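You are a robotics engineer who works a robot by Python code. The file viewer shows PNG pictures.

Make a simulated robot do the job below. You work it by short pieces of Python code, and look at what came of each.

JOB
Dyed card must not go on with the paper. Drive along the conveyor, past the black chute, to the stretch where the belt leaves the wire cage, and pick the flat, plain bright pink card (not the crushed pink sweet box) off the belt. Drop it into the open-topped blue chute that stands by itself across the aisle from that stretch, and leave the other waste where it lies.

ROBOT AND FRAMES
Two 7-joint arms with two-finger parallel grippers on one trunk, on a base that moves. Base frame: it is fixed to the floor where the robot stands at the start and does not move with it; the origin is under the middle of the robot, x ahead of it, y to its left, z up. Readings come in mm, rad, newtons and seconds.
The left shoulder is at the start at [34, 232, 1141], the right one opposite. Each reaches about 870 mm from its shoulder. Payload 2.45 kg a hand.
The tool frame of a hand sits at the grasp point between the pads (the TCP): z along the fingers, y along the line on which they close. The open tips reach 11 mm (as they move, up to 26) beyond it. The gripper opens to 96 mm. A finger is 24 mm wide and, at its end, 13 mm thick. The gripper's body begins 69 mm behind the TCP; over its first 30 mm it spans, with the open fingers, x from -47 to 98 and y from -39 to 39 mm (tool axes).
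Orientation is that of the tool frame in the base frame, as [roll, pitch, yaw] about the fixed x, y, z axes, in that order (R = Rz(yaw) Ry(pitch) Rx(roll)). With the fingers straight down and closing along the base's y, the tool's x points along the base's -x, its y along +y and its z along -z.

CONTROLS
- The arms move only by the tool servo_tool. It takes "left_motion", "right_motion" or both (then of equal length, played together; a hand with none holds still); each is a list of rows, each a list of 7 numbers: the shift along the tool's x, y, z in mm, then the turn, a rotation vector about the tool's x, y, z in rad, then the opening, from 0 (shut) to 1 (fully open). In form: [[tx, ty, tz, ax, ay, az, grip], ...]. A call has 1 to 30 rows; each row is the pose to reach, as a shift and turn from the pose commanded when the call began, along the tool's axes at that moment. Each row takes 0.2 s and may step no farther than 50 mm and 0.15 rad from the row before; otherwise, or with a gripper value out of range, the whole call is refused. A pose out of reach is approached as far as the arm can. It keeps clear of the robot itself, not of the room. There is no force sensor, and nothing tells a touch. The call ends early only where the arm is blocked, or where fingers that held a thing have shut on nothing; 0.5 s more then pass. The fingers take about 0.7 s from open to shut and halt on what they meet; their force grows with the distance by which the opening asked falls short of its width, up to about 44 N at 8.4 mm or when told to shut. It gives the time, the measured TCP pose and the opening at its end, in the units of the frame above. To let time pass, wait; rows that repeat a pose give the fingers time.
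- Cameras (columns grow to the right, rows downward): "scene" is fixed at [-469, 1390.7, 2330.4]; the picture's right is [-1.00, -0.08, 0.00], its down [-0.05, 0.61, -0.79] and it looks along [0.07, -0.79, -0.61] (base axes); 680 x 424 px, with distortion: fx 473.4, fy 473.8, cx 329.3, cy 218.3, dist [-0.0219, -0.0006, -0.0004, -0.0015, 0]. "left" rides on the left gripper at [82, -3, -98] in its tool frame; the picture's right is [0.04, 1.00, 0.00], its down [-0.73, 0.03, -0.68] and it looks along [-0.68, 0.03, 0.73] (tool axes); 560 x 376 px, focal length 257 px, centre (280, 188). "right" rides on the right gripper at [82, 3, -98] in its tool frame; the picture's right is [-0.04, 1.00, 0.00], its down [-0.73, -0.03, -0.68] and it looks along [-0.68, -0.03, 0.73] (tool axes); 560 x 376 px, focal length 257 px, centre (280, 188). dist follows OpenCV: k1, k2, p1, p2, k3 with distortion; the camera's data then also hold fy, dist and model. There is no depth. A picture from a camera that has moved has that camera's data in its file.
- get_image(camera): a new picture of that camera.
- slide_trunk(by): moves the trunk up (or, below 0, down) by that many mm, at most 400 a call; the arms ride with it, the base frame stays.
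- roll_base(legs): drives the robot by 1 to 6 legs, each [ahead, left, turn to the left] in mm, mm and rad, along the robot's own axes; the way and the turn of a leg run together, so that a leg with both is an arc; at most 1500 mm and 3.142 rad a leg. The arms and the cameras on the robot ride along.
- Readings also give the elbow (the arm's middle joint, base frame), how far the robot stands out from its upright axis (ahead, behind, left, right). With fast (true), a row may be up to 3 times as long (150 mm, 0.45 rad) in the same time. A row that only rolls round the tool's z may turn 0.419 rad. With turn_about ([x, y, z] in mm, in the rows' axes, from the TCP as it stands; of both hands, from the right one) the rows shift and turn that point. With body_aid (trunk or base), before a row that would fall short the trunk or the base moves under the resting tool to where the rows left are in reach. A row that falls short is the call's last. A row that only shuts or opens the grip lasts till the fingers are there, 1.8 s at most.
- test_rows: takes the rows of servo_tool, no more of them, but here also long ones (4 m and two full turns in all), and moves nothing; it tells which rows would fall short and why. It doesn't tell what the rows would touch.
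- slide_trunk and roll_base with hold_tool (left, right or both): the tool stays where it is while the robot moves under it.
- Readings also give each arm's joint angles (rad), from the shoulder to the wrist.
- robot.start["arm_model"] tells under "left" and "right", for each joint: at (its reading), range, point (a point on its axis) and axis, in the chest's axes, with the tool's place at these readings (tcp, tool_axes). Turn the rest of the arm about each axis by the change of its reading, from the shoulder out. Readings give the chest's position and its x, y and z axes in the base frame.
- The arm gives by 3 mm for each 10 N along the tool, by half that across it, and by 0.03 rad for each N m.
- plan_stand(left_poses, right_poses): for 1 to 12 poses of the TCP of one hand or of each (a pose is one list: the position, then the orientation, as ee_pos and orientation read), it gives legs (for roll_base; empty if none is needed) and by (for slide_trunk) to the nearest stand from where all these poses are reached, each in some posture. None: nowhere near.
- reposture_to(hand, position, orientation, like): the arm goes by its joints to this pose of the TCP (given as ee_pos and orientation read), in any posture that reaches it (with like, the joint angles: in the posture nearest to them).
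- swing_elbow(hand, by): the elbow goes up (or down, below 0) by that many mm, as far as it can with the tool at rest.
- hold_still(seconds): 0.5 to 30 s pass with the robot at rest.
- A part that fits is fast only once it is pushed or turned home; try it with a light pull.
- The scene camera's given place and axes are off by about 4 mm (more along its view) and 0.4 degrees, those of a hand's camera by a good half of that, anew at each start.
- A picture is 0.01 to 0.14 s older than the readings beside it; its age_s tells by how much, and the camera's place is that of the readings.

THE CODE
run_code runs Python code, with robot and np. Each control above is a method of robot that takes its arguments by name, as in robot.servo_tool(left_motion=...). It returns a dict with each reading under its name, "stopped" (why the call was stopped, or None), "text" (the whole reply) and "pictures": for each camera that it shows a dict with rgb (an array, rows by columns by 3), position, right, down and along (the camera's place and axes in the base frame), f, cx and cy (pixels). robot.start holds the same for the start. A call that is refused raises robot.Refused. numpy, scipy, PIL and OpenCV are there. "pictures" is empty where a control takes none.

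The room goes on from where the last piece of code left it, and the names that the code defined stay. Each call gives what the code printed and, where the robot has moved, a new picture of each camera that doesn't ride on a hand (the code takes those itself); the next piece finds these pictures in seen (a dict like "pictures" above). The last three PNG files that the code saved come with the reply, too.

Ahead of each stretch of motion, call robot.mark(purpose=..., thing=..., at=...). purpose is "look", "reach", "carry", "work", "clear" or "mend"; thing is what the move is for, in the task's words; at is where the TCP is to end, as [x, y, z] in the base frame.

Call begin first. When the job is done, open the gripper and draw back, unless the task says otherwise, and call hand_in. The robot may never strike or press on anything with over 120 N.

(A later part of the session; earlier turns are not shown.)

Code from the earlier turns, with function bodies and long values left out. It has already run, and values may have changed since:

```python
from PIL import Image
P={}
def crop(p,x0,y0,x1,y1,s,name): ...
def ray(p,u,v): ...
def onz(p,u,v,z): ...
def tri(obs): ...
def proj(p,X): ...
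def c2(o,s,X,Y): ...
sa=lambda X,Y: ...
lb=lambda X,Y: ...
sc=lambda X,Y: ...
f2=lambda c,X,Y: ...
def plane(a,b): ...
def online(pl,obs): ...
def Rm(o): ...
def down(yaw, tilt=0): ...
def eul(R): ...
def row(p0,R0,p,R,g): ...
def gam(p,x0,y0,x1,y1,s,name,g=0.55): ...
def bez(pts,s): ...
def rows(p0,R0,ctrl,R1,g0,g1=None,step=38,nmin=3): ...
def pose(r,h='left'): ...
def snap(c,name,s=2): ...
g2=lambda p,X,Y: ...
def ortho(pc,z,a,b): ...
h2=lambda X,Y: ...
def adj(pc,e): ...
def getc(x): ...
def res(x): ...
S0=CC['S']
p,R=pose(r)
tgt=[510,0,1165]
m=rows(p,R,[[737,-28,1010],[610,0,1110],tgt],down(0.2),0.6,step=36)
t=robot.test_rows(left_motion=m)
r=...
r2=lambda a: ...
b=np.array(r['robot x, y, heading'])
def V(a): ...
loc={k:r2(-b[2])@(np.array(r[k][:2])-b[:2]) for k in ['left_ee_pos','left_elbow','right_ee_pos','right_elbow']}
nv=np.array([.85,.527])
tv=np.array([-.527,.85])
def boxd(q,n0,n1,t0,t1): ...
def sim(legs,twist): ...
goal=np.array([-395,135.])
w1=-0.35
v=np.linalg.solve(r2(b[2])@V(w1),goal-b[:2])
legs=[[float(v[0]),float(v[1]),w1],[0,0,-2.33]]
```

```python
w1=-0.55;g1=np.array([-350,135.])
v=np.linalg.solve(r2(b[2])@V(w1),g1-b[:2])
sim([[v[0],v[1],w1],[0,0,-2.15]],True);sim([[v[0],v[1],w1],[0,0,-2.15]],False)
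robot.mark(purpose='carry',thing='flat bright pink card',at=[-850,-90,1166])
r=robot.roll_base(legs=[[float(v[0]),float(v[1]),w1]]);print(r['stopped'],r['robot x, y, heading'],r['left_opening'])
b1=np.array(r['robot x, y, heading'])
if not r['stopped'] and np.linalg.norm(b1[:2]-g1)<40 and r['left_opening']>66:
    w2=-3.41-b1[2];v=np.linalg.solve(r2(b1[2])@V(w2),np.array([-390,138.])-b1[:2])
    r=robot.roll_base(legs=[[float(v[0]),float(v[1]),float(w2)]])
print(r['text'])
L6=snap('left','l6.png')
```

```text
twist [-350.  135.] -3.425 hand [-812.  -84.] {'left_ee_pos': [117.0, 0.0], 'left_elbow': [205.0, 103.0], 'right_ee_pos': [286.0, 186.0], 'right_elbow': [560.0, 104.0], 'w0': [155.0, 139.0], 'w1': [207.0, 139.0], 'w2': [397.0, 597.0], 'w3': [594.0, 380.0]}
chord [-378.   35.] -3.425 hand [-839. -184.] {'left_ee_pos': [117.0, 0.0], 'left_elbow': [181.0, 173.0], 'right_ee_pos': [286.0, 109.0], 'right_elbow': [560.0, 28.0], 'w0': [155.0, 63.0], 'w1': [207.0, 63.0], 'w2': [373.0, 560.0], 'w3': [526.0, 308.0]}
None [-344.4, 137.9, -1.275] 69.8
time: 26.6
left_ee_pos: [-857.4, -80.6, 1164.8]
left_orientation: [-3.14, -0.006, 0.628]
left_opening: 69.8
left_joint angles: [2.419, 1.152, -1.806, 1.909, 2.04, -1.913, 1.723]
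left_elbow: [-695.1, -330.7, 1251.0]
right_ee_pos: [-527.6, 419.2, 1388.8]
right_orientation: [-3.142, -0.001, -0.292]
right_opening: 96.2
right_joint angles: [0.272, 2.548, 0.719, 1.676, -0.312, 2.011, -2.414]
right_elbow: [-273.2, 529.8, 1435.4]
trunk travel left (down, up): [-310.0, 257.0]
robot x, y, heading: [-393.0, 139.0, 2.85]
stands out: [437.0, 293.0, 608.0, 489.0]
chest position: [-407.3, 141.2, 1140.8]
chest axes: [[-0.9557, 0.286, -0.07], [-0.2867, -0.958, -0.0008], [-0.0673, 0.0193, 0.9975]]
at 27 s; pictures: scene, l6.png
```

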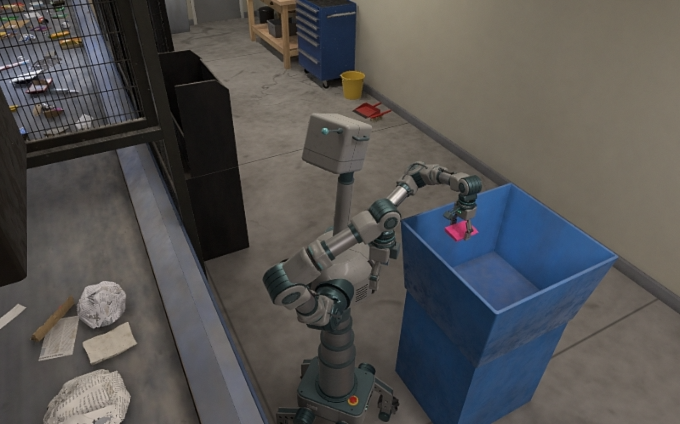

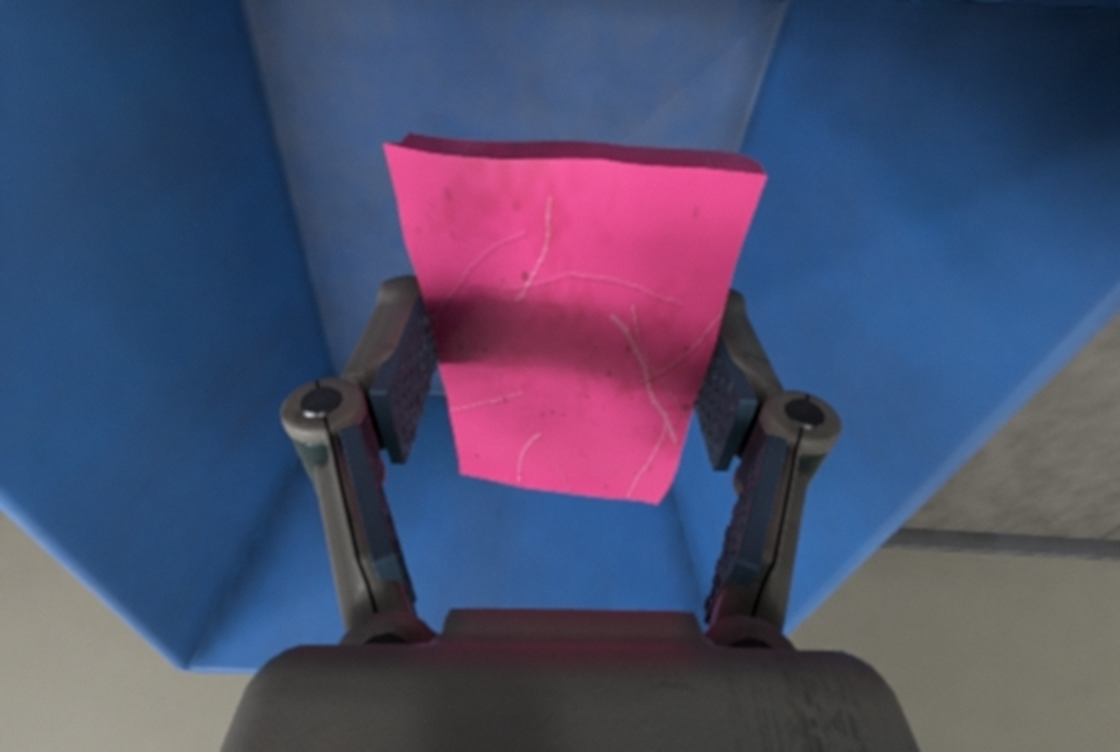

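```python
rim=tri([g2(L6,185,670),(S0,*h2(1235,514))]);print(rim)
p,R=pose(r)
tgt=[-1050,-190,1040]
m=rows(p,R,[[-1020,-175,1165],tgt],R,0.6)
t=robot.test_rows(left_motion=m);print(len(m),t['text'])
if 'fall short' not in t['text'] and rim[0][2]<1090:
    robot.mark(purpose='carry',thing='flat bright pink card',at=tgt)
    r=robot.servo_tool(left_motion=m);print(r['text'])
    if not r['stopped']:
        robot.mark(purpose='clear',thing='flat bright pink card',at=tgt)
        r=robot.servo_tool(left_motion=[[0,0,0,0,0,0,1]]);print(r['stopped'],r['left_opening'])
    L7=snap('left','l7.png')
```

```text
(array([-1494.377,   -82.289,  1071.421]), [4.4, 4.4])
10 every row is in reach
time: 29.0
left_ee_pos: [-1048.1, -190.2, 1040.4]
left_orientation: [-3.139, -0.005, 0.63]
left_opening: 69.8
left_joint angles: [2.049, 1.047, -1.895, 1.21, 1.751, -1.674, 1.056]
left_elbow: [-749.2, -290.2, 1212.4]
right_ee_pos: [-527.6, 418.7, 1389.0]
right_orientation: [-3.142, -0.001, -0.291]
right_opening: 96.2
right_joint angles: [0.274, 2.546, 0.719, 1.677, -0.312, 2.011, -2.414]
right_elbow: [-271.3, 527.3, 1436.2]
left joints allow a turn about the tool's z of: [4.014, -1.92]
trunk travel left (down, up): [-310.0, 257.0]
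robot x, y, heading: [-393.0, 139.0, 2.851]
stands out: [584.0, 293.0, 587.0, 488.0]
chest position: [-406.9, 141.4, 1142.1]
chest axes: [[-0.9557, 0.2857, -0.0703], [-0.2863, -0.9581, -0.0014], [-0.0678, 0.0188, 0.9975]]
None 95.8
at 30 s; pictures: scene, l7.png
```

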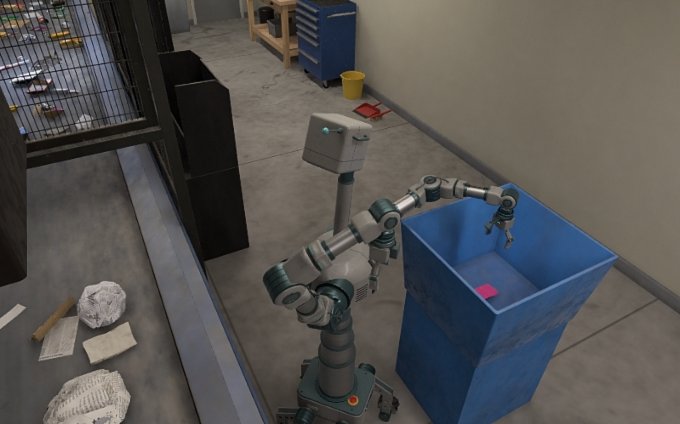

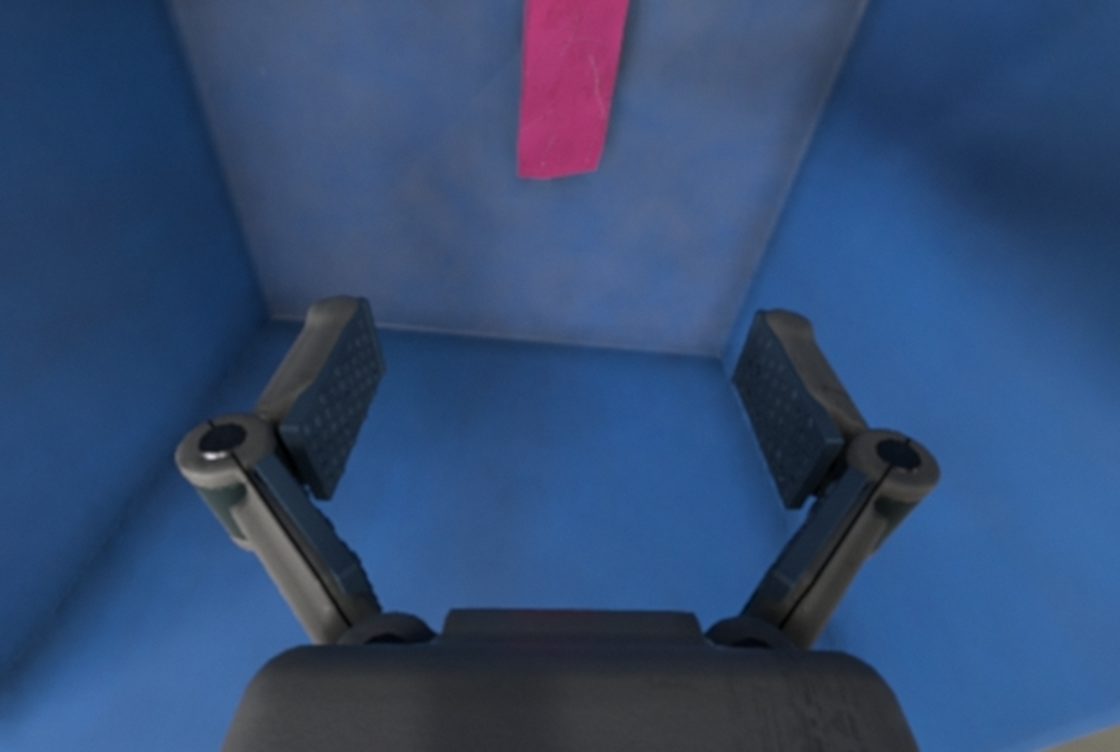

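```python
p,R=pose(r)
tgt=[-880,-105,1210]
m=rows(p,R,[[-1020,-178,1190],tgt],R,1)
t=robot.test_rows(left_motion=m);print(len(m),t['text'])
if 'fall short' not in t['text']:
    robot.mark(purpose='clear',thing='blue chute',at=tgt)
    r=robot.servo_tool(left_motion=m);print(r['stopped'],r['left_ee_pos'],r['left_opening'])
S9=snap('scene','s9.png')
im=Image.fromarray(np.hstack([P['scene']['rgb'][230:424,0:170],S9['rgb'][230:424,0:170]]));im.resize((im.width*4,im.height*4),Image.BICUBIC).save('cmp.png')
```

```text
10 every row is in reach
None [-879.1, -106.0, 1208.8] 95.8
at 32 s; pictures: scene, s9.png, cmp.png
```

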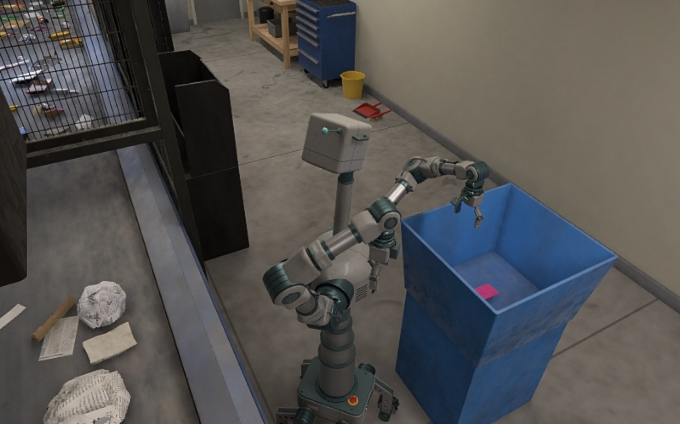

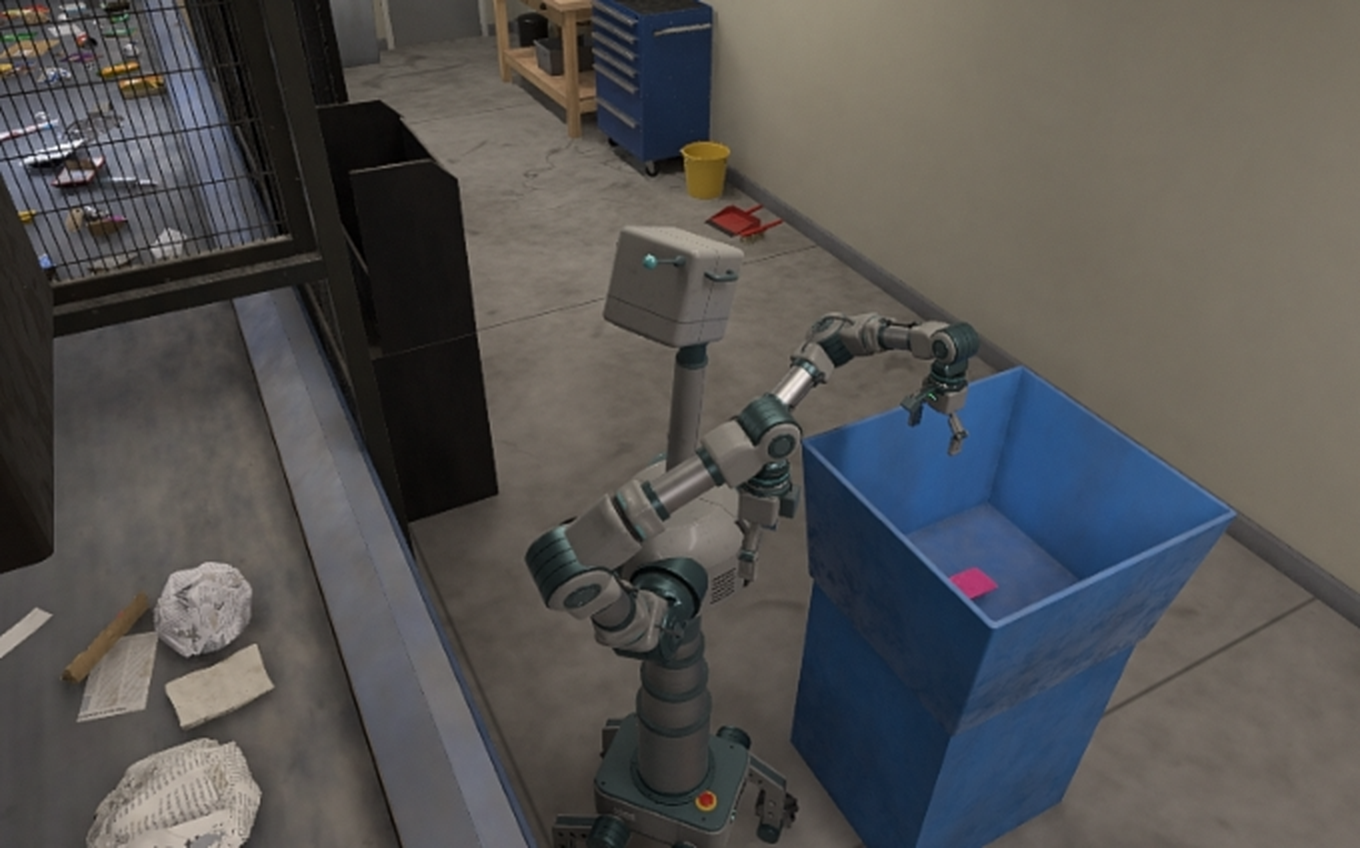

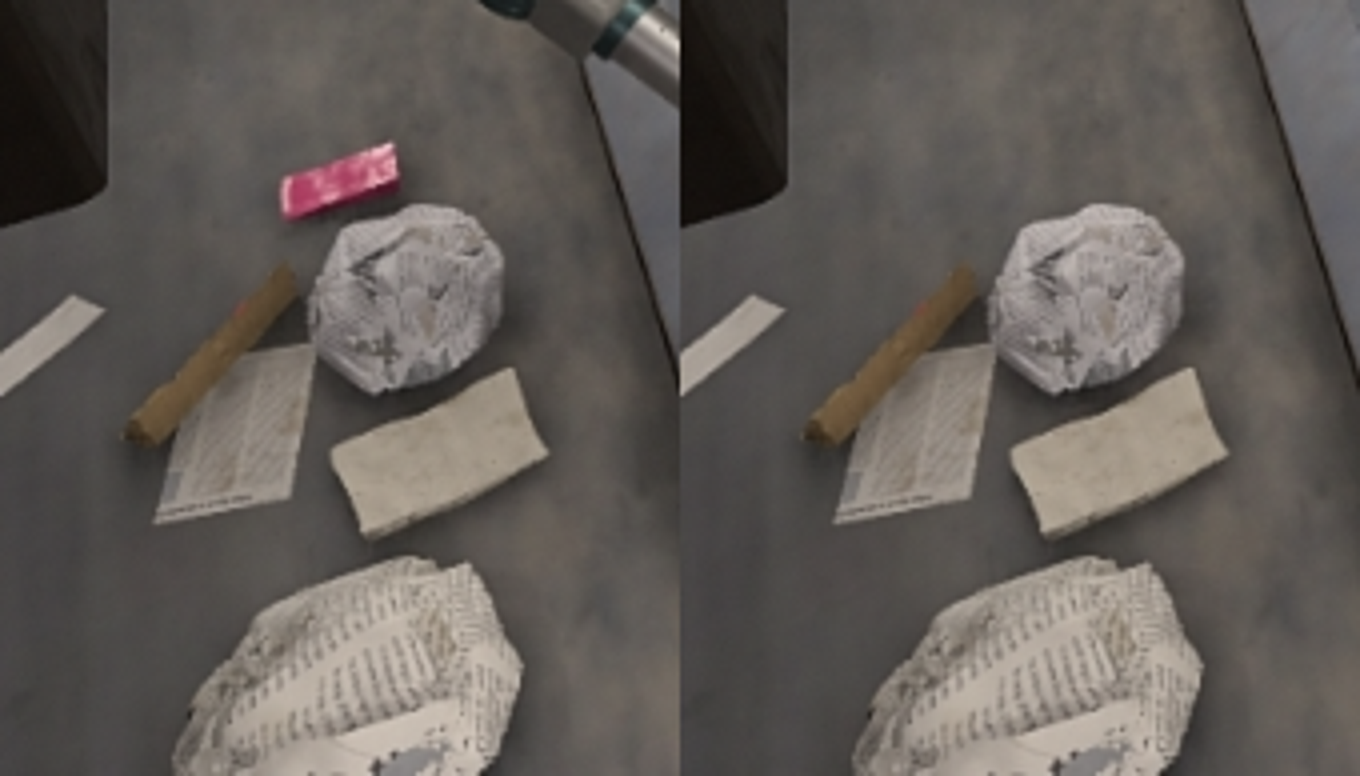

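Request:
hand_in()

```text
Handed in.
```

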